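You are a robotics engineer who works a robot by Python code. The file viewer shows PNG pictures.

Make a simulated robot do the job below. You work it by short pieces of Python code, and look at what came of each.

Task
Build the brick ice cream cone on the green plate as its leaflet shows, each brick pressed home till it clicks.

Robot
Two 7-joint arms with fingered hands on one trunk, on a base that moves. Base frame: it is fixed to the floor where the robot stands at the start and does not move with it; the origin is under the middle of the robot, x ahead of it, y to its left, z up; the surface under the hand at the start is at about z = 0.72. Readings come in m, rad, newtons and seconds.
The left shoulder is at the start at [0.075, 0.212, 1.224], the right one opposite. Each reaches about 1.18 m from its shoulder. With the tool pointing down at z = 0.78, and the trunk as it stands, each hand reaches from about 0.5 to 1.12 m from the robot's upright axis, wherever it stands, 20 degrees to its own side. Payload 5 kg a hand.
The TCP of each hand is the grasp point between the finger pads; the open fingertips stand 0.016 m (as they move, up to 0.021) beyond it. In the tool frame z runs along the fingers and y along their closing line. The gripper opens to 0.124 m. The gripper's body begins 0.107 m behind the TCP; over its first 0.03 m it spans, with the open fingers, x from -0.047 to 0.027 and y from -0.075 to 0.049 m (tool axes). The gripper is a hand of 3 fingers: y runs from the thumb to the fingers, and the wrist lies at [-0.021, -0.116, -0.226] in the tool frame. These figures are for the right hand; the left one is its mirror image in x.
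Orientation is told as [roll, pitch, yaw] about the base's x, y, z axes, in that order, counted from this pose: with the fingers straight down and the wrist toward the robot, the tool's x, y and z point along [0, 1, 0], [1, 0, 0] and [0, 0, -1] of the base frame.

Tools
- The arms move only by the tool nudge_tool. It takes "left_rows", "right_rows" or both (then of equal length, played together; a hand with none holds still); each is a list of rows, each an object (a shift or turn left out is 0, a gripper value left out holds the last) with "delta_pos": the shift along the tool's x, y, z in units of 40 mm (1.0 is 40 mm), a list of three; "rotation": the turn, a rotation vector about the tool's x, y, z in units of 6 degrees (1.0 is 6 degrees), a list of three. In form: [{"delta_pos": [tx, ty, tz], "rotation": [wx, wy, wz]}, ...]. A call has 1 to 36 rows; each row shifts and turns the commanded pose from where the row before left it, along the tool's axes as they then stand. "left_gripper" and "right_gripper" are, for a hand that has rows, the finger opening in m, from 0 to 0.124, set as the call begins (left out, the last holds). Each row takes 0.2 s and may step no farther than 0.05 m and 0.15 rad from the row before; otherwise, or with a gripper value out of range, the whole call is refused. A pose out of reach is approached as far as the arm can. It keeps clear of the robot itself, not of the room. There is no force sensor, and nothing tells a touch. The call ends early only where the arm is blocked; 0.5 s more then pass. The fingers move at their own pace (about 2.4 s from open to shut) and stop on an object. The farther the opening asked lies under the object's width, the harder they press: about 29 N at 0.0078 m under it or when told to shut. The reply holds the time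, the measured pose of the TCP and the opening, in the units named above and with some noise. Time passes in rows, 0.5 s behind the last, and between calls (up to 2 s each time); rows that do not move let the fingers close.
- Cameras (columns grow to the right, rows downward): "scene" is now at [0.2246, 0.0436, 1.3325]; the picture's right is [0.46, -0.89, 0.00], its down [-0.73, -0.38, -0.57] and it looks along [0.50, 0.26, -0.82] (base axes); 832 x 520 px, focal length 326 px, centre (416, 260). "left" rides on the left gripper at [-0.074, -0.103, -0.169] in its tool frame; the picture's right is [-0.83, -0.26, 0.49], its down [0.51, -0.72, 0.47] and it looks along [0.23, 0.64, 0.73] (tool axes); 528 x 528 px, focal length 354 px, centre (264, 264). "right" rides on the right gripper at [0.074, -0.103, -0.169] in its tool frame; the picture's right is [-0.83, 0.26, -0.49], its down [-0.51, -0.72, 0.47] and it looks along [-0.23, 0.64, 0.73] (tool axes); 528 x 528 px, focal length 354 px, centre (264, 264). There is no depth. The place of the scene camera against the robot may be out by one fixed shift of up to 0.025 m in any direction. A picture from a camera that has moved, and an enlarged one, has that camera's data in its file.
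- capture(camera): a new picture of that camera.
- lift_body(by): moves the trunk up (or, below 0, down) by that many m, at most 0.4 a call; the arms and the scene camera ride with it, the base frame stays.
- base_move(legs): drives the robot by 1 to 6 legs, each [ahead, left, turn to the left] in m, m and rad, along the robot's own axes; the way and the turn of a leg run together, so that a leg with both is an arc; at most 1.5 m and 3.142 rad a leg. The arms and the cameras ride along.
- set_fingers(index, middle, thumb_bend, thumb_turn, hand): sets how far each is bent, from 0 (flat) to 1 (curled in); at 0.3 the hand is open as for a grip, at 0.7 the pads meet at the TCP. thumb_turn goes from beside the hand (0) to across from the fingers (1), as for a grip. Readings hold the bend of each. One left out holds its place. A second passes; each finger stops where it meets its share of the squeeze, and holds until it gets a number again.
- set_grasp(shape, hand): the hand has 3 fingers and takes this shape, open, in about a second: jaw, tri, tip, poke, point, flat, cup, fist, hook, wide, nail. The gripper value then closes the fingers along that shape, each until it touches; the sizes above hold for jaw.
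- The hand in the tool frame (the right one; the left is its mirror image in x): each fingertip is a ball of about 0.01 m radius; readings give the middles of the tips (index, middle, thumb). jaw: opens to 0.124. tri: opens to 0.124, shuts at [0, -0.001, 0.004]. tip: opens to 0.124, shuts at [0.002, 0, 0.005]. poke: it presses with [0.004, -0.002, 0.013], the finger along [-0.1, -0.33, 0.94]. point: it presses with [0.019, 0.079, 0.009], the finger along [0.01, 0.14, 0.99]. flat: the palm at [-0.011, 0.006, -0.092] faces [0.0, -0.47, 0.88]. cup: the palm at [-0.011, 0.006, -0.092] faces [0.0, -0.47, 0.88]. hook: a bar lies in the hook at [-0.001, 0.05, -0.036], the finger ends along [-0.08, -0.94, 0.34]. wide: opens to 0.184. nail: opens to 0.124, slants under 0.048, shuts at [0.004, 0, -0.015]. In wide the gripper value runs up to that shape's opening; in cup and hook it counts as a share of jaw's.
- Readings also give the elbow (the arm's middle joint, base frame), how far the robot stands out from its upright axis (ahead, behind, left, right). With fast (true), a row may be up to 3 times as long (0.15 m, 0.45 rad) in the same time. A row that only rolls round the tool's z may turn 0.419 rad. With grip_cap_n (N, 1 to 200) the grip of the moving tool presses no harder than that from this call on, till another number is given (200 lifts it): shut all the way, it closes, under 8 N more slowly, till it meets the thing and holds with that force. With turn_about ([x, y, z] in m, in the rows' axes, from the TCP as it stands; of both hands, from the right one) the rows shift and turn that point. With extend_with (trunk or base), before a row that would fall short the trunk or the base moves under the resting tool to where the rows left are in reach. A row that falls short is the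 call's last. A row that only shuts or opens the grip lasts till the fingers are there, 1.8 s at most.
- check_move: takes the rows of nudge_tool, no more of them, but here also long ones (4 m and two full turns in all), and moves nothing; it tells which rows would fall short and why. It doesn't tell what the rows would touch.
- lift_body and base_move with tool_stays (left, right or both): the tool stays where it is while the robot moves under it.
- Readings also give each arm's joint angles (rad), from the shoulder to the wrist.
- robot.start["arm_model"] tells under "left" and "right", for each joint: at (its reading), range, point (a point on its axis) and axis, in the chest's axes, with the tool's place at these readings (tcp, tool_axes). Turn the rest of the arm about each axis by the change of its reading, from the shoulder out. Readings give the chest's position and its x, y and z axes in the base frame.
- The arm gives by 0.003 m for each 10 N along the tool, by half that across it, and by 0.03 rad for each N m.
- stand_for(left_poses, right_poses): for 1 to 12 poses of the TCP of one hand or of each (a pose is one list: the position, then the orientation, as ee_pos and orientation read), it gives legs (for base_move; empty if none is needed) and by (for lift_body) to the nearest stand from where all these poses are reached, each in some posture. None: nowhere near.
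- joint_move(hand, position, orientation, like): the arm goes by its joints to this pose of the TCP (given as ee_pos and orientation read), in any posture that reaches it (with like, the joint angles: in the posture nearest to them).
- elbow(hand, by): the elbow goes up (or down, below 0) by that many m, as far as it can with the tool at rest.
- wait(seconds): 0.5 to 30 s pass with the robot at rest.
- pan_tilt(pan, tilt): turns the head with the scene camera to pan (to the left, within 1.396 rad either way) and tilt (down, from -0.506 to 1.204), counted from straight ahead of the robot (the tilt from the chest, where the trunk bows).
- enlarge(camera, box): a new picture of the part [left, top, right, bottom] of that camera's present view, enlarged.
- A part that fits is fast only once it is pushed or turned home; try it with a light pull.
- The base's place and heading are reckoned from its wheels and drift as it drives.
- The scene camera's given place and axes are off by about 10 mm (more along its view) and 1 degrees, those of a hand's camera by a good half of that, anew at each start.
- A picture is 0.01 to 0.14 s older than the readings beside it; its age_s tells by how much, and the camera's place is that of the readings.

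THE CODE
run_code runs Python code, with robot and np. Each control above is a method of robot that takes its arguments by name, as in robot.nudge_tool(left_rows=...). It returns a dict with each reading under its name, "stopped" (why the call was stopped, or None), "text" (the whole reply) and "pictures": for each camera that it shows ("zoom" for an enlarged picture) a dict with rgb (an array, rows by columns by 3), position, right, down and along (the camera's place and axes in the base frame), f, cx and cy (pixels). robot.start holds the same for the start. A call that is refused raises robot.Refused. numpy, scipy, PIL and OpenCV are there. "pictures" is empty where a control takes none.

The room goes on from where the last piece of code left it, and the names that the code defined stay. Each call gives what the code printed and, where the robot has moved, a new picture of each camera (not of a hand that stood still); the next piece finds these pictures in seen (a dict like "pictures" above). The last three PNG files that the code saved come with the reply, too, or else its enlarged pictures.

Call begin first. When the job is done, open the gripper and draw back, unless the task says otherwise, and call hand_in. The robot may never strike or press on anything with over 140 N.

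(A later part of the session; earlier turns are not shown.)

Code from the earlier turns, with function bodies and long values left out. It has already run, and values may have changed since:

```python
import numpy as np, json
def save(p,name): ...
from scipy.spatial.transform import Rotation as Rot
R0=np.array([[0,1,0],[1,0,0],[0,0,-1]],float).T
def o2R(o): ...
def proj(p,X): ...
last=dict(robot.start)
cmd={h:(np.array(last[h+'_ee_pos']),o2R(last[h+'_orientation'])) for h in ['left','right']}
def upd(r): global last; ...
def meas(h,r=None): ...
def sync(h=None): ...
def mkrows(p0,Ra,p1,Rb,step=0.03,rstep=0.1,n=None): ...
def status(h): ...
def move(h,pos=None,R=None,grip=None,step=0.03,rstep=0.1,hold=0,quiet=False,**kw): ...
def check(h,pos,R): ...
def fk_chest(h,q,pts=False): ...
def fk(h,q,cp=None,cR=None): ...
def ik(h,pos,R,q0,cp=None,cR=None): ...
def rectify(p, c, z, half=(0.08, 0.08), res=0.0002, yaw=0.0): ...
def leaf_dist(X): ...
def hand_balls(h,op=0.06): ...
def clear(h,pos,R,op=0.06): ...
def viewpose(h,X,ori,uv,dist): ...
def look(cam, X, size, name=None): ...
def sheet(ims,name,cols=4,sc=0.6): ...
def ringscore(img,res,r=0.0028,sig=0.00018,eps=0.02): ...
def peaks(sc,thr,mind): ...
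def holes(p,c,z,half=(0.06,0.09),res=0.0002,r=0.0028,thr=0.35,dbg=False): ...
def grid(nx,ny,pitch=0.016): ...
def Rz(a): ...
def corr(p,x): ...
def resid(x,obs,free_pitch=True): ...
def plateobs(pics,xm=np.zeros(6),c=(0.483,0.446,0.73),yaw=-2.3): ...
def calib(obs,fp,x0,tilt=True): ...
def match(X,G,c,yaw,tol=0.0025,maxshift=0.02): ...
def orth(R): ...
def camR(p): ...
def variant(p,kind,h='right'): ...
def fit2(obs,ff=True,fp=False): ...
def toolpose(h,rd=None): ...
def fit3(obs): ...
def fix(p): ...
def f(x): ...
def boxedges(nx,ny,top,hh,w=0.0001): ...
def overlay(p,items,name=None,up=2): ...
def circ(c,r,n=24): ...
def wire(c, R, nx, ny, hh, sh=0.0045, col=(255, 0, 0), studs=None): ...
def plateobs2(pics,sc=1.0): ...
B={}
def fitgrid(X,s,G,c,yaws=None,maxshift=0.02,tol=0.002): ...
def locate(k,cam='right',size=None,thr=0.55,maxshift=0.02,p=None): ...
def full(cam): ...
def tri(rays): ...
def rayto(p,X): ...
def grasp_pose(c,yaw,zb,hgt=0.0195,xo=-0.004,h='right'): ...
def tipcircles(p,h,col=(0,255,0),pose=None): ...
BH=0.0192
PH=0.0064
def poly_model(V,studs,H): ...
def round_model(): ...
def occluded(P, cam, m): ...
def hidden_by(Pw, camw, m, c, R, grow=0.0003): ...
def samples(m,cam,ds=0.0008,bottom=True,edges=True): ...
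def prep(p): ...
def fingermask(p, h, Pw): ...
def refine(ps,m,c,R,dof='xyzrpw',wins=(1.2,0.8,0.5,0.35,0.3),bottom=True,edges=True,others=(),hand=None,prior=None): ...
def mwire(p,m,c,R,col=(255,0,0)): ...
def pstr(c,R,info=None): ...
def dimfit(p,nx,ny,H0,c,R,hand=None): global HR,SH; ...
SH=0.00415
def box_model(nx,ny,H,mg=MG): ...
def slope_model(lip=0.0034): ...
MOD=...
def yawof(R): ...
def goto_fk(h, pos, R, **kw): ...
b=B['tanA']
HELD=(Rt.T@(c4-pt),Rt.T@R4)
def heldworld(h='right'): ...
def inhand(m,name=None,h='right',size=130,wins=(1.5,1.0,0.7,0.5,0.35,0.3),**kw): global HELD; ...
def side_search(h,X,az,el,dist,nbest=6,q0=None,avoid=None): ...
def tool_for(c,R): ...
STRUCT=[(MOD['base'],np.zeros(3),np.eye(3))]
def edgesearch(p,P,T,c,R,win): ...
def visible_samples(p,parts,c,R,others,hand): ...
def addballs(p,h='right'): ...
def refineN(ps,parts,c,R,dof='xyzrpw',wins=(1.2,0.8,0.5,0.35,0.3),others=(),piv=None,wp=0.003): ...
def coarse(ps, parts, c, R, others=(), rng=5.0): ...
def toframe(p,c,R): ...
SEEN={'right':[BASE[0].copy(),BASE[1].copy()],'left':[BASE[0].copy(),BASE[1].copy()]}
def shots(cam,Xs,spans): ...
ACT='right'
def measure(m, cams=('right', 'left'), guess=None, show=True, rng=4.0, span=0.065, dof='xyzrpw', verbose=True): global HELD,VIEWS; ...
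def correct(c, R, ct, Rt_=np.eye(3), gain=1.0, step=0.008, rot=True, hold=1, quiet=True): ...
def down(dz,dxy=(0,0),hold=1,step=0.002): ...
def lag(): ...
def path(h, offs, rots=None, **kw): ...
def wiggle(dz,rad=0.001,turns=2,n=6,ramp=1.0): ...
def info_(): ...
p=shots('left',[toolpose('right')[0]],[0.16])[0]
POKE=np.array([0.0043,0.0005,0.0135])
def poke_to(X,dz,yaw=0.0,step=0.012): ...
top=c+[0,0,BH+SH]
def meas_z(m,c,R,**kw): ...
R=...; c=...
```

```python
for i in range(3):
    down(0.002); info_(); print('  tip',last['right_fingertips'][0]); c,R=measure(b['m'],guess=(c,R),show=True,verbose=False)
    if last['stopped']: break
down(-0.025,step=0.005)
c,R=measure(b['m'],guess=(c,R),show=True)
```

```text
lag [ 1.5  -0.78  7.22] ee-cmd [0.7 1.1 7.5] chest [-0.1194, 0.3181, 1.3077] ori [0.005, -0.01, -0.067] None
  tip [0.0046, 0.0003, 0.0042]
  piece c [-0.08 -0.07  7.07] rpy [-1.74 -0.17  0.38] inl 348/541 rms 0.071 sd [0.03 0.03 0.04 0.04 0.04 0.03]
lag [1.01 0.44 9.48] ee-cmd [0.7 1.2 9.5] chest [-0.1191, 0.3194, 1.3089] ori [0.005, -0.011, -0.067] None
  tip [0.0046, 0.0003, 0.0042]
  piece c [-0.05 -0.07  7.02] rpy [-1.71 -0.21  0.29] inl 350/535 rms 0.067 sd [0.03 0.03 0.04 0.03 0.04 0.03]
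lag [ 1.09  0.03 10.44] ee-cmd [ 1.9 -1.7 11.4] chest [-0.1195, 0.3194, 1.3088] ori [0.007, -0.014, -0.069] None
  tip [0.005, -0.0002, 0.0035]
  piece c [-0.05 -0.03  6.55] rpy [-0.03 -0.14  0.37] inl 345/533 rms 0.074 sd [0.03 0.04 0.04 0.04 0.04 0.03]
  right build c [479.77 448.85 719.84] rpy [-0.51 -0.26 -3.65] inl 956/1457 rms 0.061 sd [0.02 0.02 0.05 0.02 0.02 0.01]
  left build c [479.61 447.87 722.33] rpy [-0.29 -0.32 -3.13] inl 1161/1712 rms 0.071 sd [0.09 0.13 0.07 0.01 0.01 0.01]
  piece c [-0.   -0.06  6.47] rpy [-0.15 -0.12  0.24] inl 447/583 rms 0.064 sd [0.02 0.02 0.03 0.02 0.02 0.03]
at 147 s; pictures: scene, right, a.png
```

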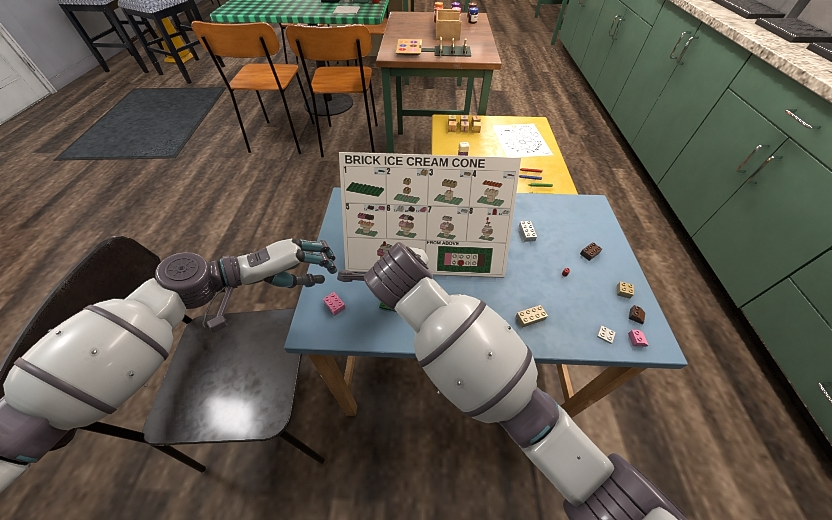

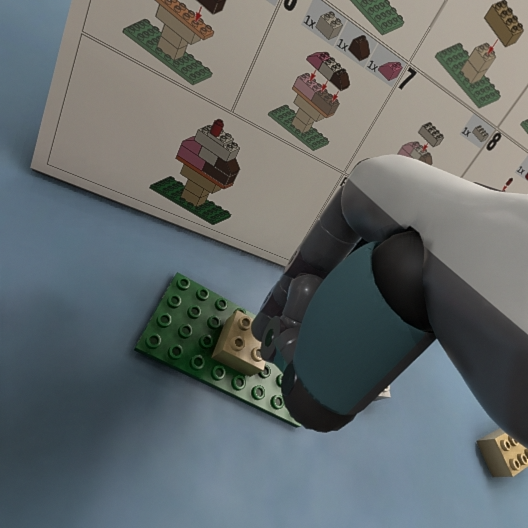

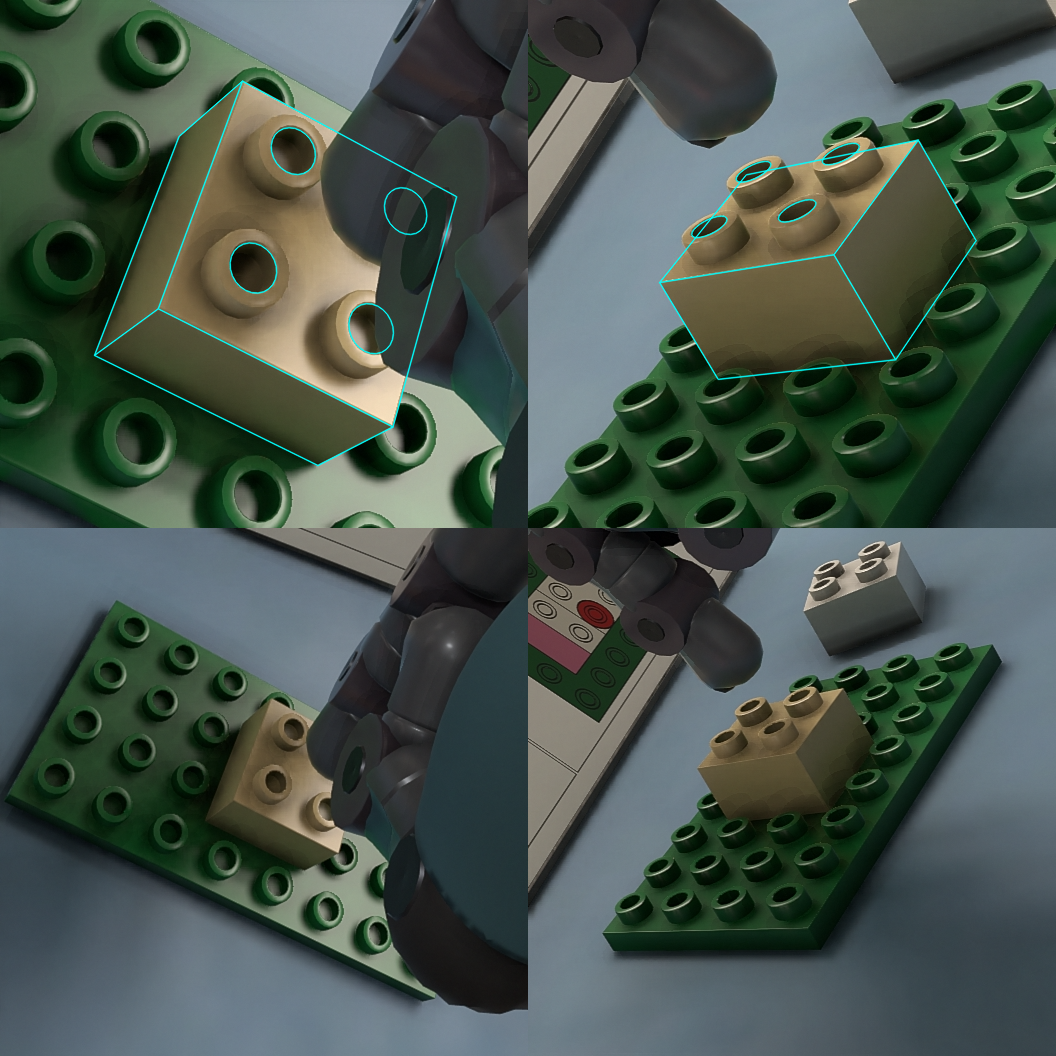

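```python
STRUCT.append((MOD['22'],np.array([0,0,PH]),np.eye(3)))
def survey(k,h='right',dof='xyzw',rng=5.0,name=None,span=None,wins=(1.2,0.8,0.5,0.35,0.3,0.3)):
    # single-camera pose of a loose piece; B[k]['pose']=(c,R), origin bottom centre
    b=B[k]; m=b['m']; c,R=b['pose']; parts=[(m,np.zeros(3),np.eye(3))]
    p=shots(h,[c+[0,0,m['H']*0.6]],[span or (np.ptp(m['V'][:,1])+0.04)])[0]
    c=coarse([p],parts,c,R,(),rng); c,R,info=refineN([p],parts,c,R,dof,wins=wins)
    if name: overlay(p,[mwire(p,m,c,R)],name,up=1)
    c=p['position']+(c-p['position'])*0.993
    b['pose']=(c,R); b['p']=p; print(k,pstr(c,R,info)); return c,R
for k,b in B.items():
    R=Rz(b['yaw']); c=np.r_[b['c'][:2],0.718]
    if k.endswith('S'): c=c-R@np.array([0,0.008,0])
    b['pose']=(c,R)
B['tanB']['pose']=(np.array([0.626,-0.082,0.718]),Rz(np.radians(81.8)))
def gpose(k,inh=(-0.004,-0.0013,0.0175),dyaw=0.0,h='right'):
    c,R=B[k]['pose']; Rt=o2R([0,0,yawof(R)+dyaw]); v=np.array(inh)*[1 if h=='right' else -1,1,1]
    return c-Rt@v,Rt
down(-0.05,step=0.02)
upd(robot.set_grasp(shape='jaw',hand='right')); print(last['right_opening'])
pos,Rt=gpose('tanB'); print(check('right',pos+[0,0,0.05],Rt))
move('right',[0.47,0.25,0.86],[0,0,10],grip=0.052,quiet=True)
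move('right',pos+[0,0,0.10],Rt,quiet=True); move('right',pos+[0,0,0.03],Rt,hold=1); print(last['right_joint angles'],last['right_elbow'])
survey('tanB',name='a.png')
```

```text
0.1164
every row is in reach
right fingertips at the last pose, as now bent (base frame): [[0.625, -0.014, 0.781], [0.649, -0.016, 0.781], [0.614, -0.149, 0.784]]
right t=155.8 pos [ 0.6233 -0.0792  0.7668] ori(deg) [-0.17 -0.11 82.05] open 0.0506 | err mm [1.1 0.9 1.3] deg [ 0.09 -0.19  0.25] stopped None
[1.133, 0.686, -0.62, 0.974, 1.534, -1.421, -1.487] [0.188, -0.1793, 1.044]
tanB c [624.05 -83.12 720.31] rpy [ 0.    0.   82.06] inl 218/316 rms 0.069 sd [0.12 0.13 0.26 0.03]
at 156 s; pictures: scene, right, a.png
```

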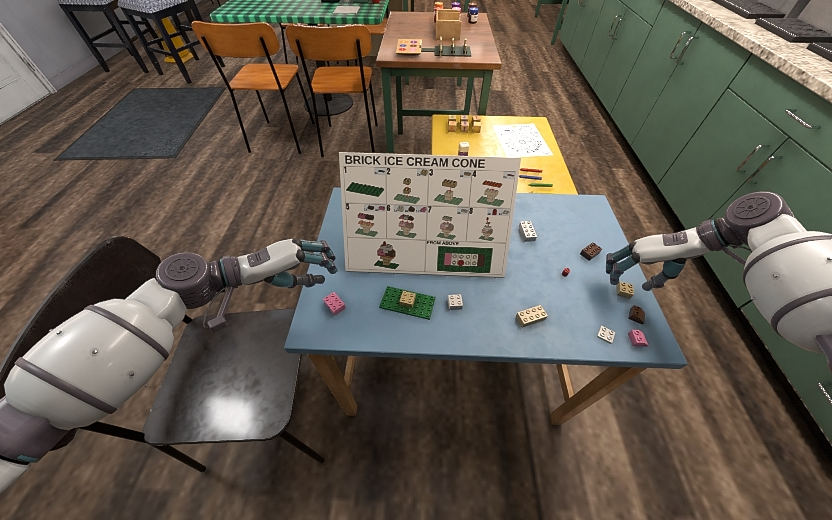

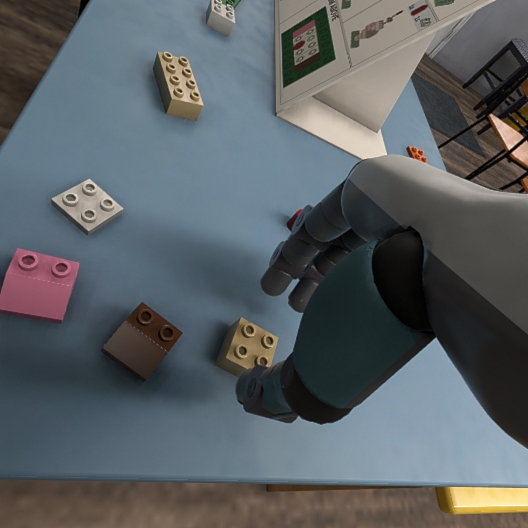

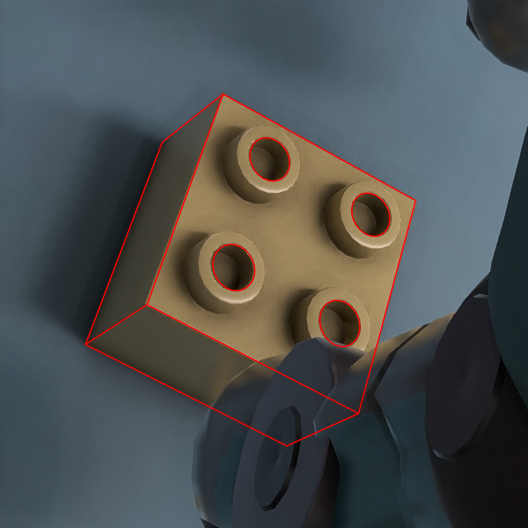

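```python
def grab(k,inh=(-0.004,-0.0013,0.0178),dyaw=0.0,grip=0.02,lift=0.05,h='right',**kw):
    global HELD
    pos,Rt=gpose(k,inh,dyaw,h); goto_fk(h,pos+[0,0,0.006],Rt,step=0.01,hold=1,quiet=True)
    survey(k,h,rng=3); pos,Rt=gpose(k,inh,dyaw,h); goto_fk(h,pos,Rt,step=0.004,hold=1,quiet=True)
    c,R=survey(k,h,rng=3); pt,Rt=toolpose(h); print('before closing, in tool',(Rt.T@(c-pt)*1000).round(1))
    move(h,grip=grip,hold=3,quiet=True,**kw); HELD=(np.array([(Rt.T@(c-pt))[0],inh[1],(Rt.T@(c-pt))[2]]),Rt.T@R)
    move(h,cmd[h][0]+[0,0,lift],step=0.01,hold=1,quiet=True); print(last[h+'_opening'],last[h+'_fingertips'])
    return held(k,h)
def held(k,h='right',name='a.png',rng=3.0,dof='xyzrpw'):
    global HELD
    m=B[k]['m']; c,R=heldworld(h); parts=[(m,np.zeros(3),np.eye(3))]
    p=shots(h,[c+[0,0,m['H']*0.6]],[np.ptp(m['V'][:,1])+0.035])[0]
    c=coarse([p],parts,c,R,(),rng); c,R,info=refineN([p],parts,c,R,dof,wins=(1.2,0.8,0.5,0.35,0.3,0.3))
    overlay(p,[mwire(p,m,c,R)],name,up=1); c=p['position']+(c-p['position'])*0.993
    pt,Rt=p['tool']; HELD=(Rt.T@(c-pt),Rt.T@R); print('in hand',pstr(HELD[0],R0@HELD[1],info))
def over(ct,dz,Rt_=np.eye(3),step=0.03):
    c0,Rb=SEEN[ACT]; pos,Rt=tool_for(c0+Rb@ct+[0,0,dz],Rb@Rt_); return pos,Rt
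grab('tanB')
T2=np.array([0,0,PH+BH])
pos,Rt=over(T2,0.02)
move('right',cmd['right'][0]+[0,0,0.04],quiet=True)
move('right',[0.48,0.25,0.84],[0,0,10],quiet=True)
move('right',pos+[0,0,0.03],Rt,quiet=True); goto_fk('right',pos,Rt,step=0.01,hold=1)
print(last['right_joint angles'])
c,R=measure(MOD['22'],rng=6)
```

```text
tanB c [622.9  -83.43 718.77] rpy [ 0.    0.   81.94] inl 218/347 rms 0.068 sd [0.12 0.13 0.23 0.03]
tanB c [622.74 -83.81 719.37] rpy [ 0.    0.   81.65] inl 175/313 rms 0.071 sd [0.15 0.17 0.3  0.03]
before closing, in tool [-3.5 -1.2 17.5]
0.0255 [[0.0094, 0.021, 0.0038], [-0.0161, 0.0223, 0.0053], [0.0, -0.0254, 0.0025]]
in hand c [-3.67 -1.95 17.15] rpy [-0.8  -0.51  0.61] inl 180/254 rms 0.037 sd [0.07 0.08 0.15 0.03 0.02 0.02]
right t=168.5 pos [0.4843 0.4516 0.7864] ori(deg) [ 0.4   0.06 -4.01] open 0.0255 | err mm [ 0.7 -1.   2.2] deg [0.14 0.03 0.45] stopped None
[0.82, 0.106, -0.909, 1.77, -0.11, -1.597, 0.974]
  right build c [479.88 451.2  720.21] rpy [-0.35 -0.46 -3.65] inl 935/1264 rms 0.061 sd [0.02 0.02 0.05 0.02 0.02 0.01]
  left build c [479.59 450.24 722.42] rpy [-0.11 -0.43 -3.02] inl 999/1596 rms 0.072 sd [0.08 0.11 0.06 0.01 0.01 0.01]
  piece c [ 1.23 -1.73 47.88] rpy [ 0.1   0.56 -0.18] inl 319/492 rms 0.065 sd [0.04 0.03 0.04 0.04 0.04 0.03]
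  in hand c [-4.1  -1.94 17.97] rpy [-0.76  0.08  0.14]
at 169 s; pictures: scene, right, a.png
```

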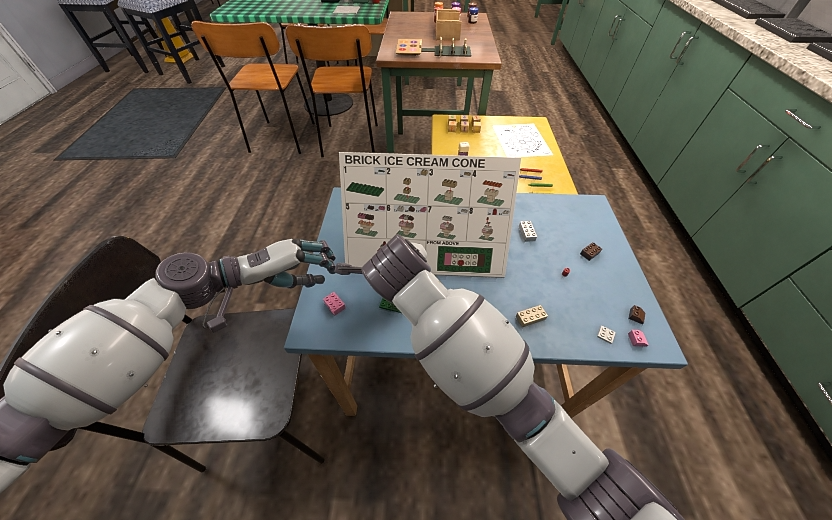

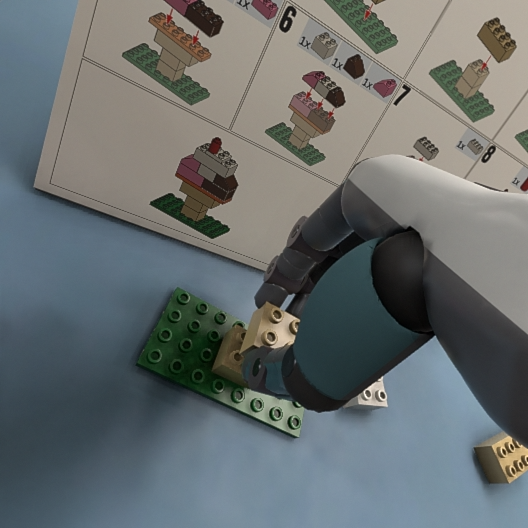

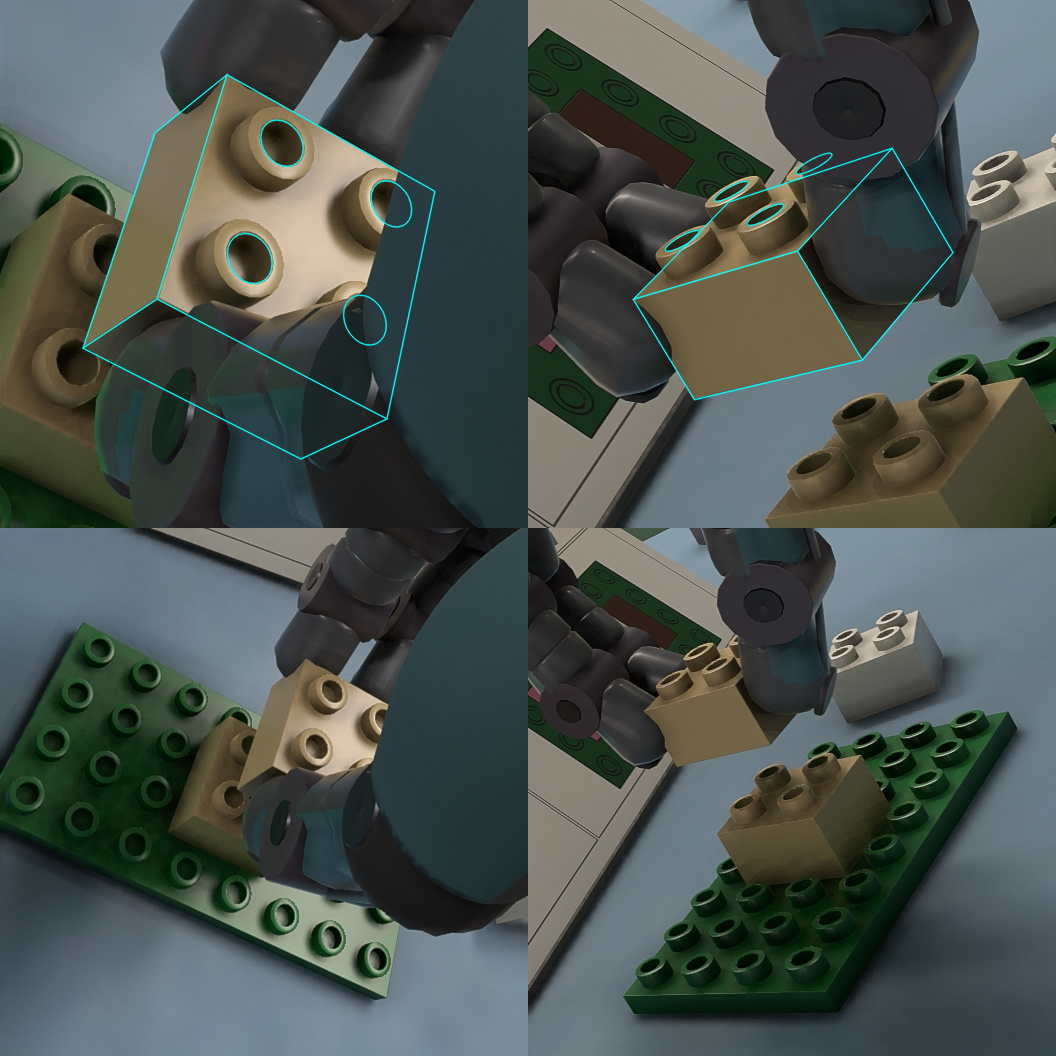

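```python
def rerr(R,Rt_): return np.degrees(Rot.from_matrix(R@Rt_.T).as_rotvec())
def align(m,ct,c,R,Rt_=np.eye(3),hz=0.0065,tol=0.0005,n=5,**kw):
    for i in range(n):
        e=c-ct-[0,0,hz]; a=rerr(R,Rt_)
        if np.linalg.norm(e[:2])<tol and abs(e[2])<0.0012 and np.abs(a).max()<0.8: break
        far=e[2]>0.008
        correct(c,R,ct+[0,0,hz+(0.003 if far else 0)],Rt_,gain=1.0 if far else 0.75,step=0.005,rot=np.abs(a).max()>0.5)
        c,R=measure(m,verbose=False,**kw)
    return c,R
def engage(m,ct,c,R,Rt_=np.eye(3),n=5,**kw):
    for i in range(n):
        h=c[2]-ct[2]; e=(c-ct)[:2]
        if h<0.0037 and np.linalg.norm(e)<0.0004: print('engaged'); break
        lg=lag()[2]
        dz=(h-0.0032) if h>0.0046 else (0.0008 if lg<2.5 else 0.0)
        down(dz,-e*(0.6 if h>0.0046 else 1.0),step=0.0015); print('lag',lag())
        c,R=measure(m,verbose=False,**kw)
    return c,R
m=MOD['22']; c,R=align(m,T2,c,R); c,R=engage(m,T2,c,R)
```

```text
piece c [ 0.36  0.52 35.23] rpy [-0.43 -0.21 -0.15] inl 317/497 rms 0.056 sd [0.03 0.03 0.03 0.03 0.03 0.02]
  piece c [-0.32  0.16 31.42] rpy [-0.41 -0.28 -0.23] inl 342/488 rms 0.060 sd [0.03 0.03 0.03 0.03 0.03 0.02]
lag [0.66 0.5  1.29]
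  piece c [-0.07 -0.04 29.21] rpy [-0.54 -0.26  0.17] inl 341/492 rms 0.054 sd [0.03 0.02 0.03 0.03 0.03 0.02]
engaged
at 171 s; pictures: scene, right, a.png
```

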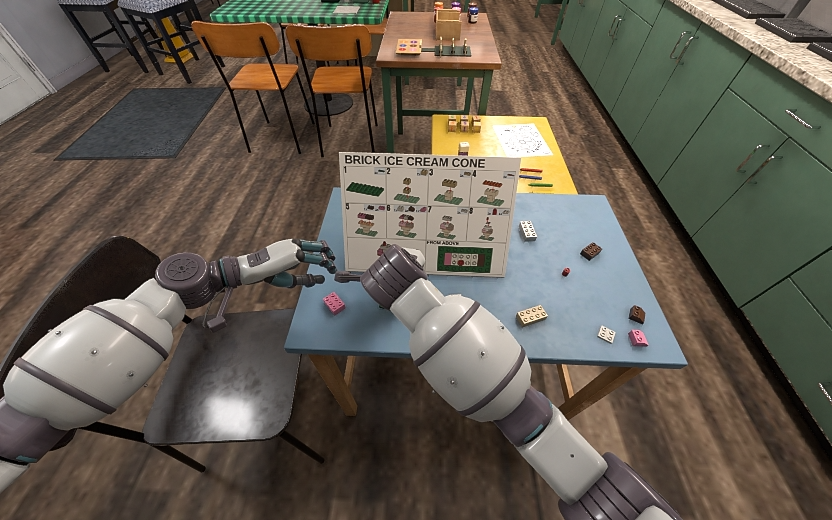

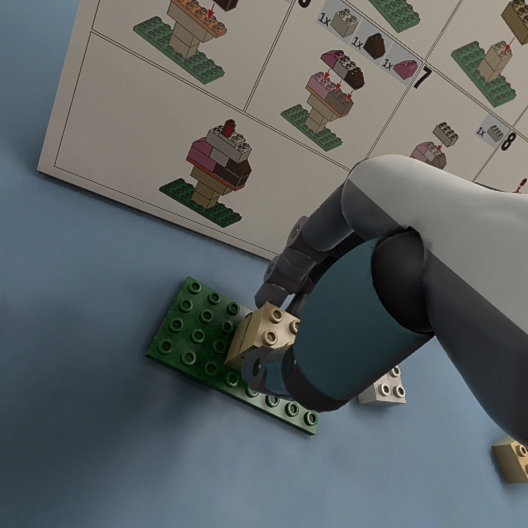

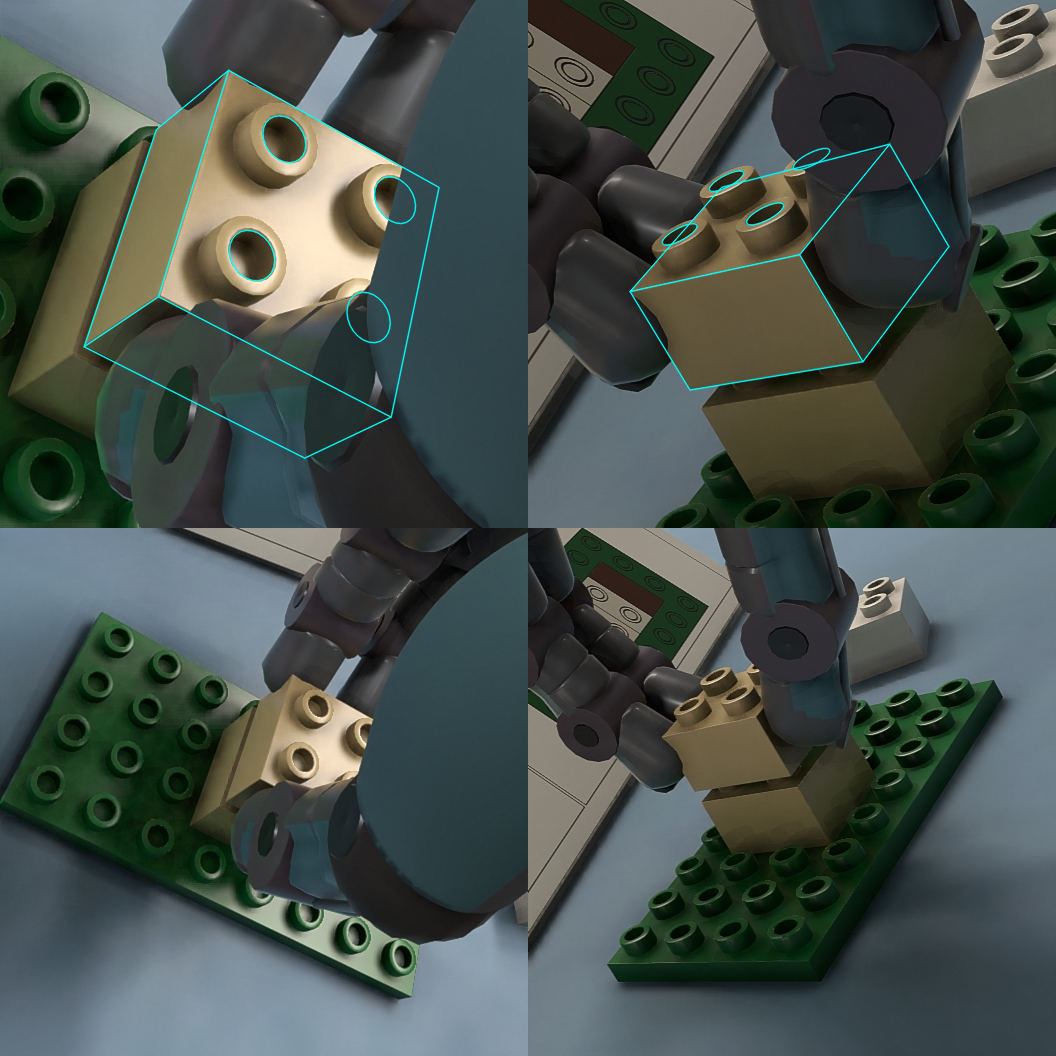

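```python
def eelag(): return (last[ACT+'_ee_pos'][2]-cmd[ACT][0][2])*1000
def push(m,ct,c,R,maxlag=12,dz=0.002,n=10,done=0.00025,guess=False,extra=1,**kw):
    k=0
    for i in range(n):
        if eelag()>maxlag: print('lag limit'); break
        down(dz); c,R=measure(m,verbose=False,guess=(c,R) if guess else None,**kw)
        print('     proud %.2f  eelag %.1f  held z %.2f'%((c[2]-ct[2])*1000,eelag(),HELD[0][2]*1000),last['stopped'] or '')
        if last['stopped']: break
        if c[2]-ct[2]<done:
            k+=1
            if k>extra: break
    return c,R
c,R=push(m,T2,c,R)
```

```text
piece c [-0.23  0.05 29.04] rpy [-1.27 -0.29  0.09] inl 338/504 rms 0.050 sd [0.03 0.02 0.03 0.02 0.03 0.02]
     proud 3.44  eelag 2.2  held z 17.40 
  piece c [-1.500e-01 -1.000e-02  2.864e+01] rpy [-1.87 -0.09  0.05] inl 347/505 rms 0.051 sd [0.03 0.02 0.03 0.02 0.03 0.02]
     proud 3.04  eelag 5.0  held z 17.29 
  piece c [-0.13 -0.09 28.13] rpy [-1.99 -0.22 -0.01] inl 347/503 rms 0.057 sd [0.03 0.02 0.03 0.02 0.03 0.02]
     proud 2.53  eelag 6.5  held z 17.16 
  piece c [-0.16 -0.06 26.16] rpy [-1.69 -0.07  0.22] inl 327/503 rms 0.054 sd [0.03 0.02 0.03 0.03 0.03 0.02]
     proud 0.56  eelag 5.4  held z 17.11 
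  piece c [-0.16 -0.04 25.91] rpy [-0.62 -0.1   0.28] inl 312/502 rms 0.056 sd [0.03 0.02 0.03 0.03 0.03 0.03]
     proud 0.31  eelag 6.9  held z 16.79 
  piece c [-1.600e-01 -1.000e-02  2.589e+01] rpy [-0.52 -0.15  0.31] inl 323/503 rms 0.057 sd [0.03 0.02 0.03 0.03 0.03 0.03]
     proud 0.29  eelag 8.7  held z 16.63 
  piece c [-0.16 -0.03 25.84] rpy [-0.23 -0.16  0.37] inl 307/498 rms 0.057 sd [0.03 0.02 0.03 0.03 0.03 0.03]
     proud 0.24  eelag 10.5  held z 16.46 
  piece c [-6.000e-02 -1.000e-02  2.571e+01] rpy [-0.13 -0.13  0.44] inl 302/500 rms 0.058 sd [0.03 0.02 0.03 0.03 0.03 0.03]
     proud 0.11  eelag 12.3  held z 16.44
at 177 s; pictures: scene, right, a.png
```

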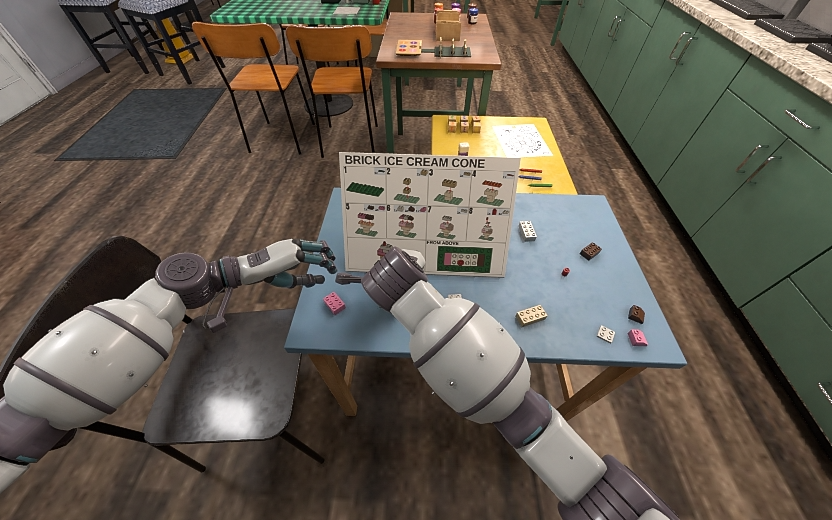

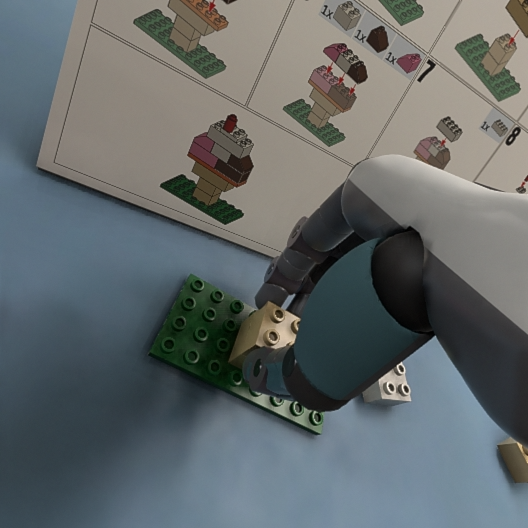

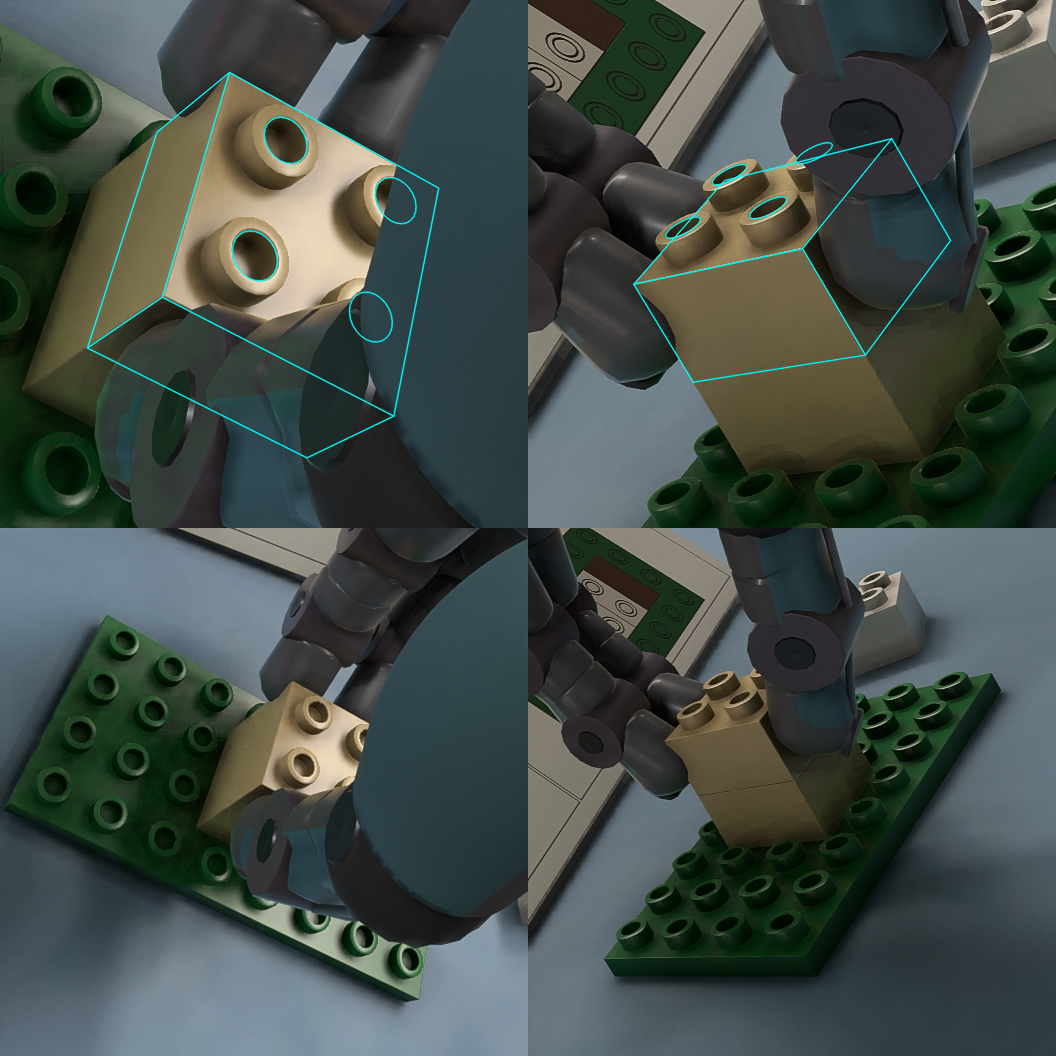

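```python
c,R=push(m,T2,c,R,maxlag=16,n=2,extra=3)
def release(op=0.052,up=0.03):
    down(-(eelag()-1.0)/1000,step=0.004); move(ACT,grip=op,hold=3,quiet=True); down(-up,step=0.008)
release()
c,R=measure(m,guess=(c,R)); save(VIEWS[1][1],'b.png')
```

```text
piece c [-0.2  0.  25.9] rpy [-0.2  -0.1   0.35] inl 324/491 rms 0.060 sd [0.04 0.03 0.04 0.04 0.04 0.03]
     proud 0.30  eelag 12.9  held z 15.50 
  piece c [-0.08 -0.03 25.79] rpy [-0.18 -0.19  0.48] inl 310/488 rms 0.062 sd [0.04 0.03 0.04 0.04 0.03 0.03]
     proud 0.19  eelag 14.4  held z 14.61 
  right build c [478.74 449.97 720.94] rpy [-0.32 -0.1  -3.86] inl 864/1287 rms 0.063 sd [0.03 0.03 0.09 0.02 0.03 0.01]
  left build c [478.29 448.09 722.09] rpy [-0.28 -0.36 -3.29] inl 1058/1587 rms 0.073 sd [0.09 0.13 0.08 0.01 0.01 0.01]
  piece c [-0.2   0.09 25.77] rpy [-0.05  0.08  0.14] inl 428/628 rms 0.061 sd [0.03 0.03 0.02 0.02 0.03 0.02]
at 183 s; pictures: scene, right, a.png, b.png
```

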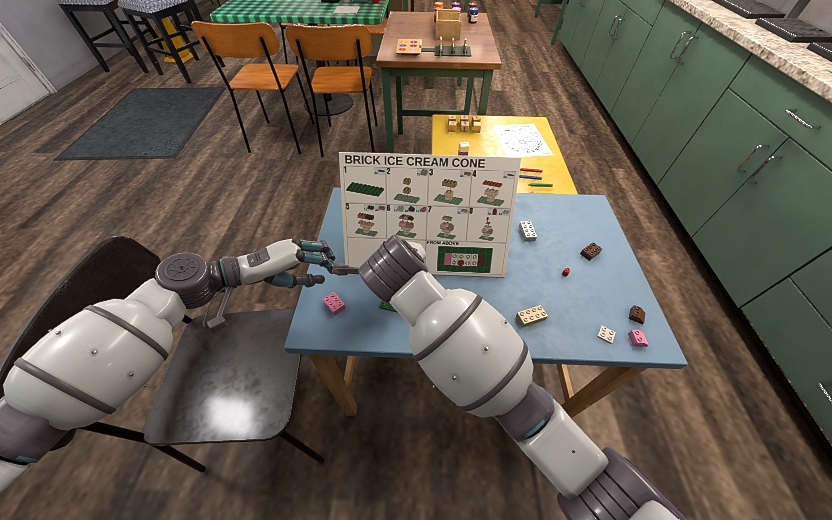

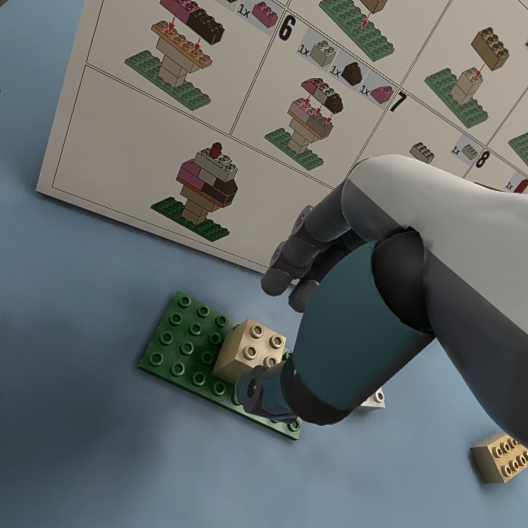

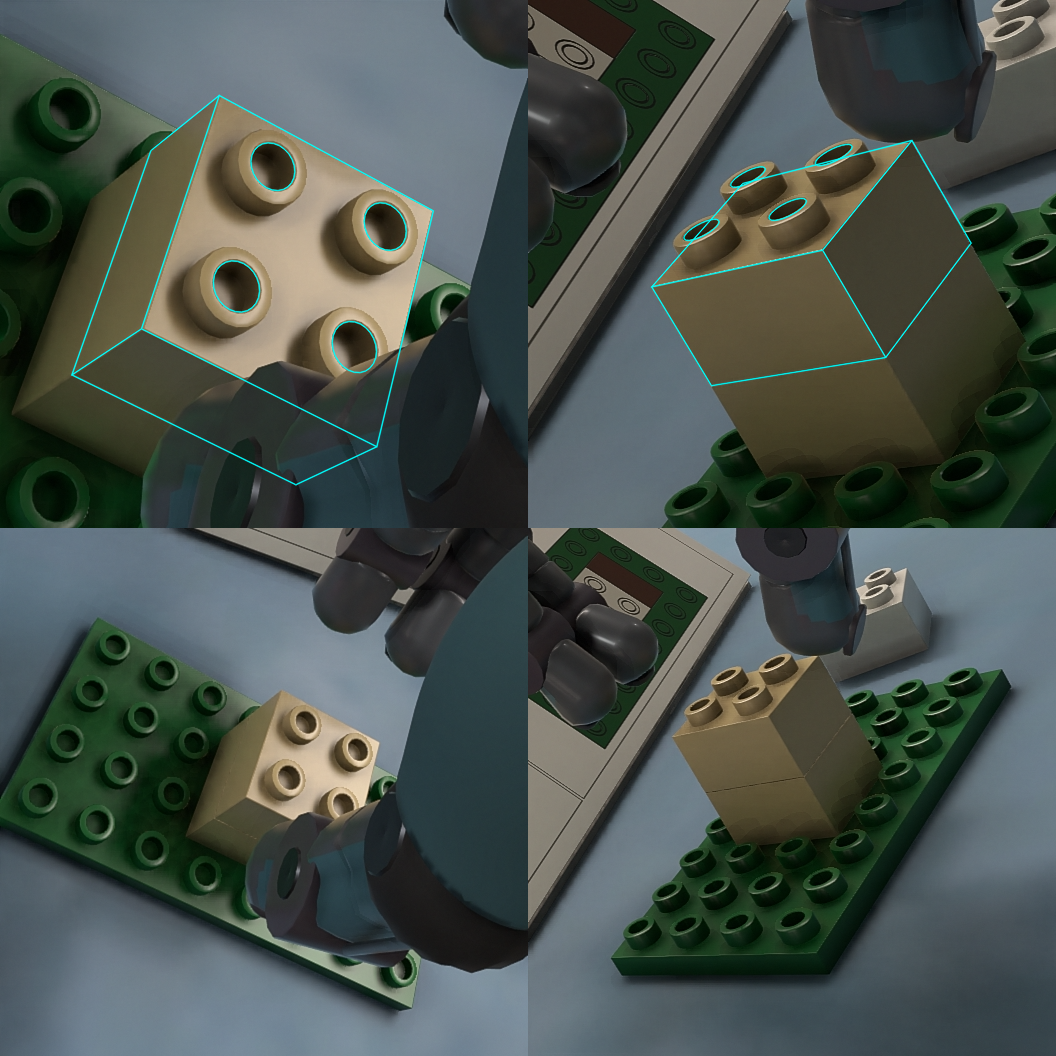

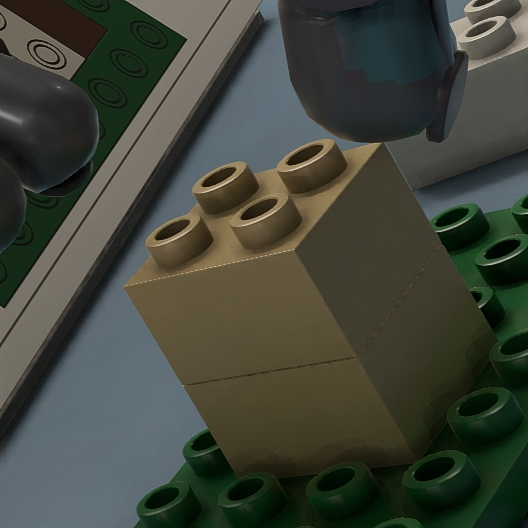

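```python
STRUCT.append((MOD['22'],T2.copy(),np.eye(3)))
down(-0.04,step=0.02)
B['tan24']['pose']=(np.array([0.5005,0.153,0.718]),Rz(np.radians(30.1)))
inh=(-0.001,-0.0016,0.0178)
pos,Rt=gpose('tan24',inh)
move('right',pos+[0,0,0.10],Rt,quiet=True); move('right',pos+[0,0,0.03],Rt,hold=1)
survey('tan24',name='b.png')
grab('tan24',inh)
```

```text
right t=187.9 pos [0.5032 0.1544 0.766 ] ori(deg) [-0.17  0.23 30.42] open 0.0503 | err mm [ 1.8 -0.3  0.2] deg [-0.26  0.11  0.32] stopped None
tan24 c [497.15 152.51 720.89] rpy [ 0.    0.   30.36] inl 337/485 rms 0.067 sd [0.1  0.02 0.16 0.02]
tan24 c [498.05 151.78 720.86] rpy [ 0.    0.   30.31] inl 327/442 rms 0.071 sd [0.13 0.02 0.19 0.02]
tan24 c [498.16 151.47 720.21] rpy [ 0.   0.  30.1] inl 326/425 rms 0.067 sd [0.11 0.02 0.15 0.02]
before closing, in tool [-1.2 -1.7 18.4]
0.0281 [[0.0077, 0.0223, 0.0041], [-0.0151, 0.0234, 0.0038], [0.0011, -0.0233, 0.0032]]
in hand c [-1.22 -0.67 17.93] rpy [-1.01  0.64 -0.91] inl 301/359 rms 0.050 sd [0.1  0.02 0.14 0.03 0.03 0.02]
at 193 s; pictures: scene, right, b.png, a.png
```

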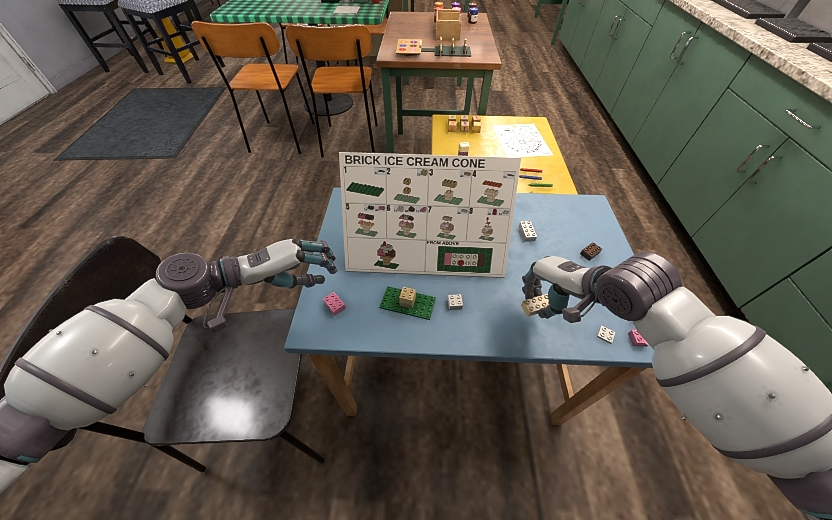

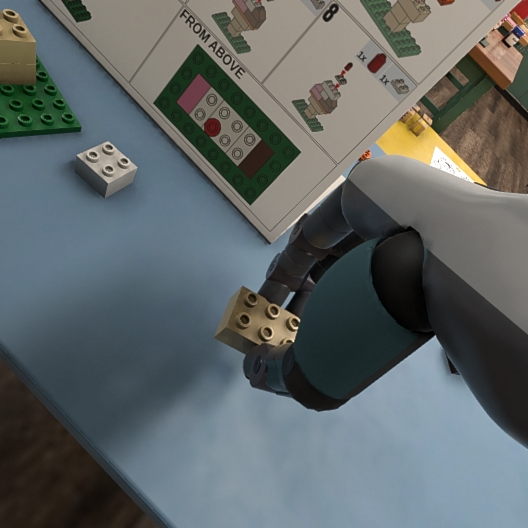

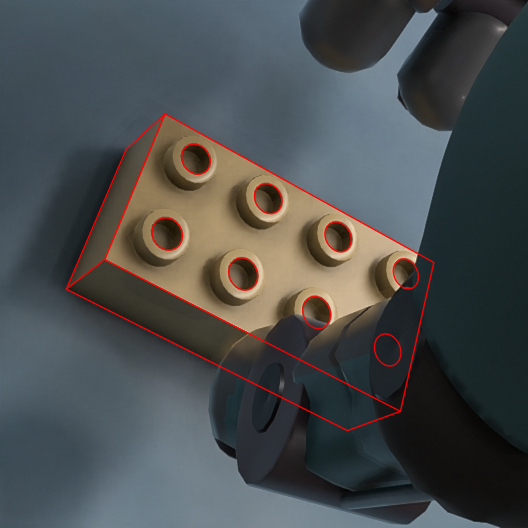

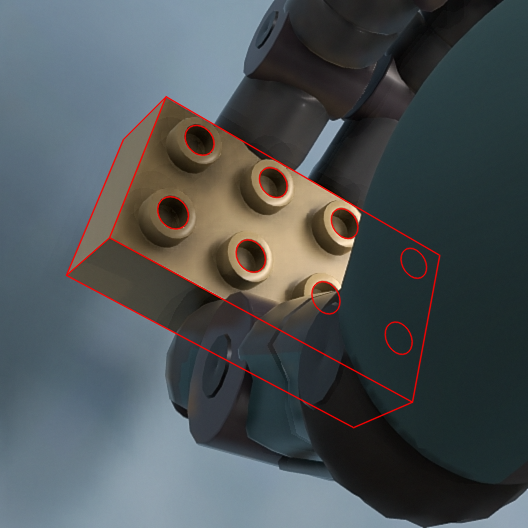

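```python
T3=np.array([0,0,PH+2*BH]); m=MOD['24']
def bring(ct,Rt_=np.eye(3),via=None):
    pos,Rt=over(ct,0.02,Rt_)
    z=max(pos[2]+0.03,cmd[ACT][0][2]); move(ACT,np.r_[cmd[ACT][0][:2],z],quiet=True)
    if via is not None: move(ACT,np.r_[via,z],Rt,quiet=True)
    move(ACT,np.r_[pos[:2],z],Rt,quiet=True); goto_fk(ACT,pos,Rt,step=0.01,hold=1)
bring(T3,via=(0.47,0.30))
c,R=measure(m,rng=6,span=0.085)
c,R=align(m,T3,c,R,span=0.085); c,R=engage(m,T3,c,R,span=0.085)
```

```text
right t=198.7 pos [0.4782 0.4499 0.8016] ori(deg) [ 0.86 -0.74 -2.75] open 0.0263 | err mm [-1.2 -2.4 -0.9] deg [ 0.3  -0.06  0.31] stopped None
  right build c [479.85 449.46 719.95] rpy [-0.26 -0.43 -3.83] inl 1081/1515 rms 0.068 sd [0.04 0.03 0.06 0.01 0.02 0.01]
  left build c [478.86 450.33 723.23] rpy [-0.16 -0.34 -3.14] inl 1035/1756 rms 0.073 sd [0.06 0.08 0.05 0.01 0.01 0.01]
  piece c [-0.67  0.75 64.14] rpy [0.59 1.12 1.3 ] inl 505/764 rms 0.060 sd [0.03 0.02 0.02 0.02 0.03 0.02]
  in hand c [-1.34 -0.87 19.21] rpy [-0.49  1.43  0.29]
  piece c [ 0.39  0.74 55.01] rpy [ 0.22 -0.68 -0.66] inl 460/769 rms 0.065 sd [0.03 0.02 0.02 0.02 0.03 0.02]
  piece c [ 0.59 -0.42 51.06] rpy [ 0.21 -0.51 -0.05] inl 457/760 rms 0.059 sd [0.03 0.02 0.02 0.02 0.03 0.02]
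  piece c [ 0.64 -0.24 51.03] rpy [ 0.25 -0.5   0.01] inl 455/760 rms 0.062 sd [0.03 0.03 0.02 0.02 0.03 0.02]
  piece c [-0.94  0.17 50.58] rpy [ 0.09 -0.21 -0.03] inl 487/768 rms 0.059 sd [0.03 0.02 0.02 0.02 0.03 0.02]
  piece c [ 0.08 -0.35 51.61] rpy [-0.02  0.01 -0.04] inl 490/761 rms 0.060 sd [0.03 0.02 0.02 0.02 0.03 0.02]
lag [0.31 0.51 0.85]
  piece c [-0.06  0.34 48.71] rpy [-0.17 -0.01  0.33] inl 469/752 rms 0.063 sd [0.03 0.02 0.02 0.02 0.03 0.03]
lag [0.48 1.32 1.88]
  piece c [-0.12  0.3  48.72] rpy [-0.11 -0.32  0.39] inl 437/750 rms 0.074 sd [0.04 0.03 0.03 0.02 0.04 0.04]
lag [-0.01  0.66  2.4 ]
  piece c [-0.1   0.25 48.48] rpy [0.12 0.49 0.39] inl 514/747 rms 0.054 sd [0.02 0.02 0.02 0.01 0.02 0.02]
engaged
at 204 s; pictures: scene, right, a.png
```

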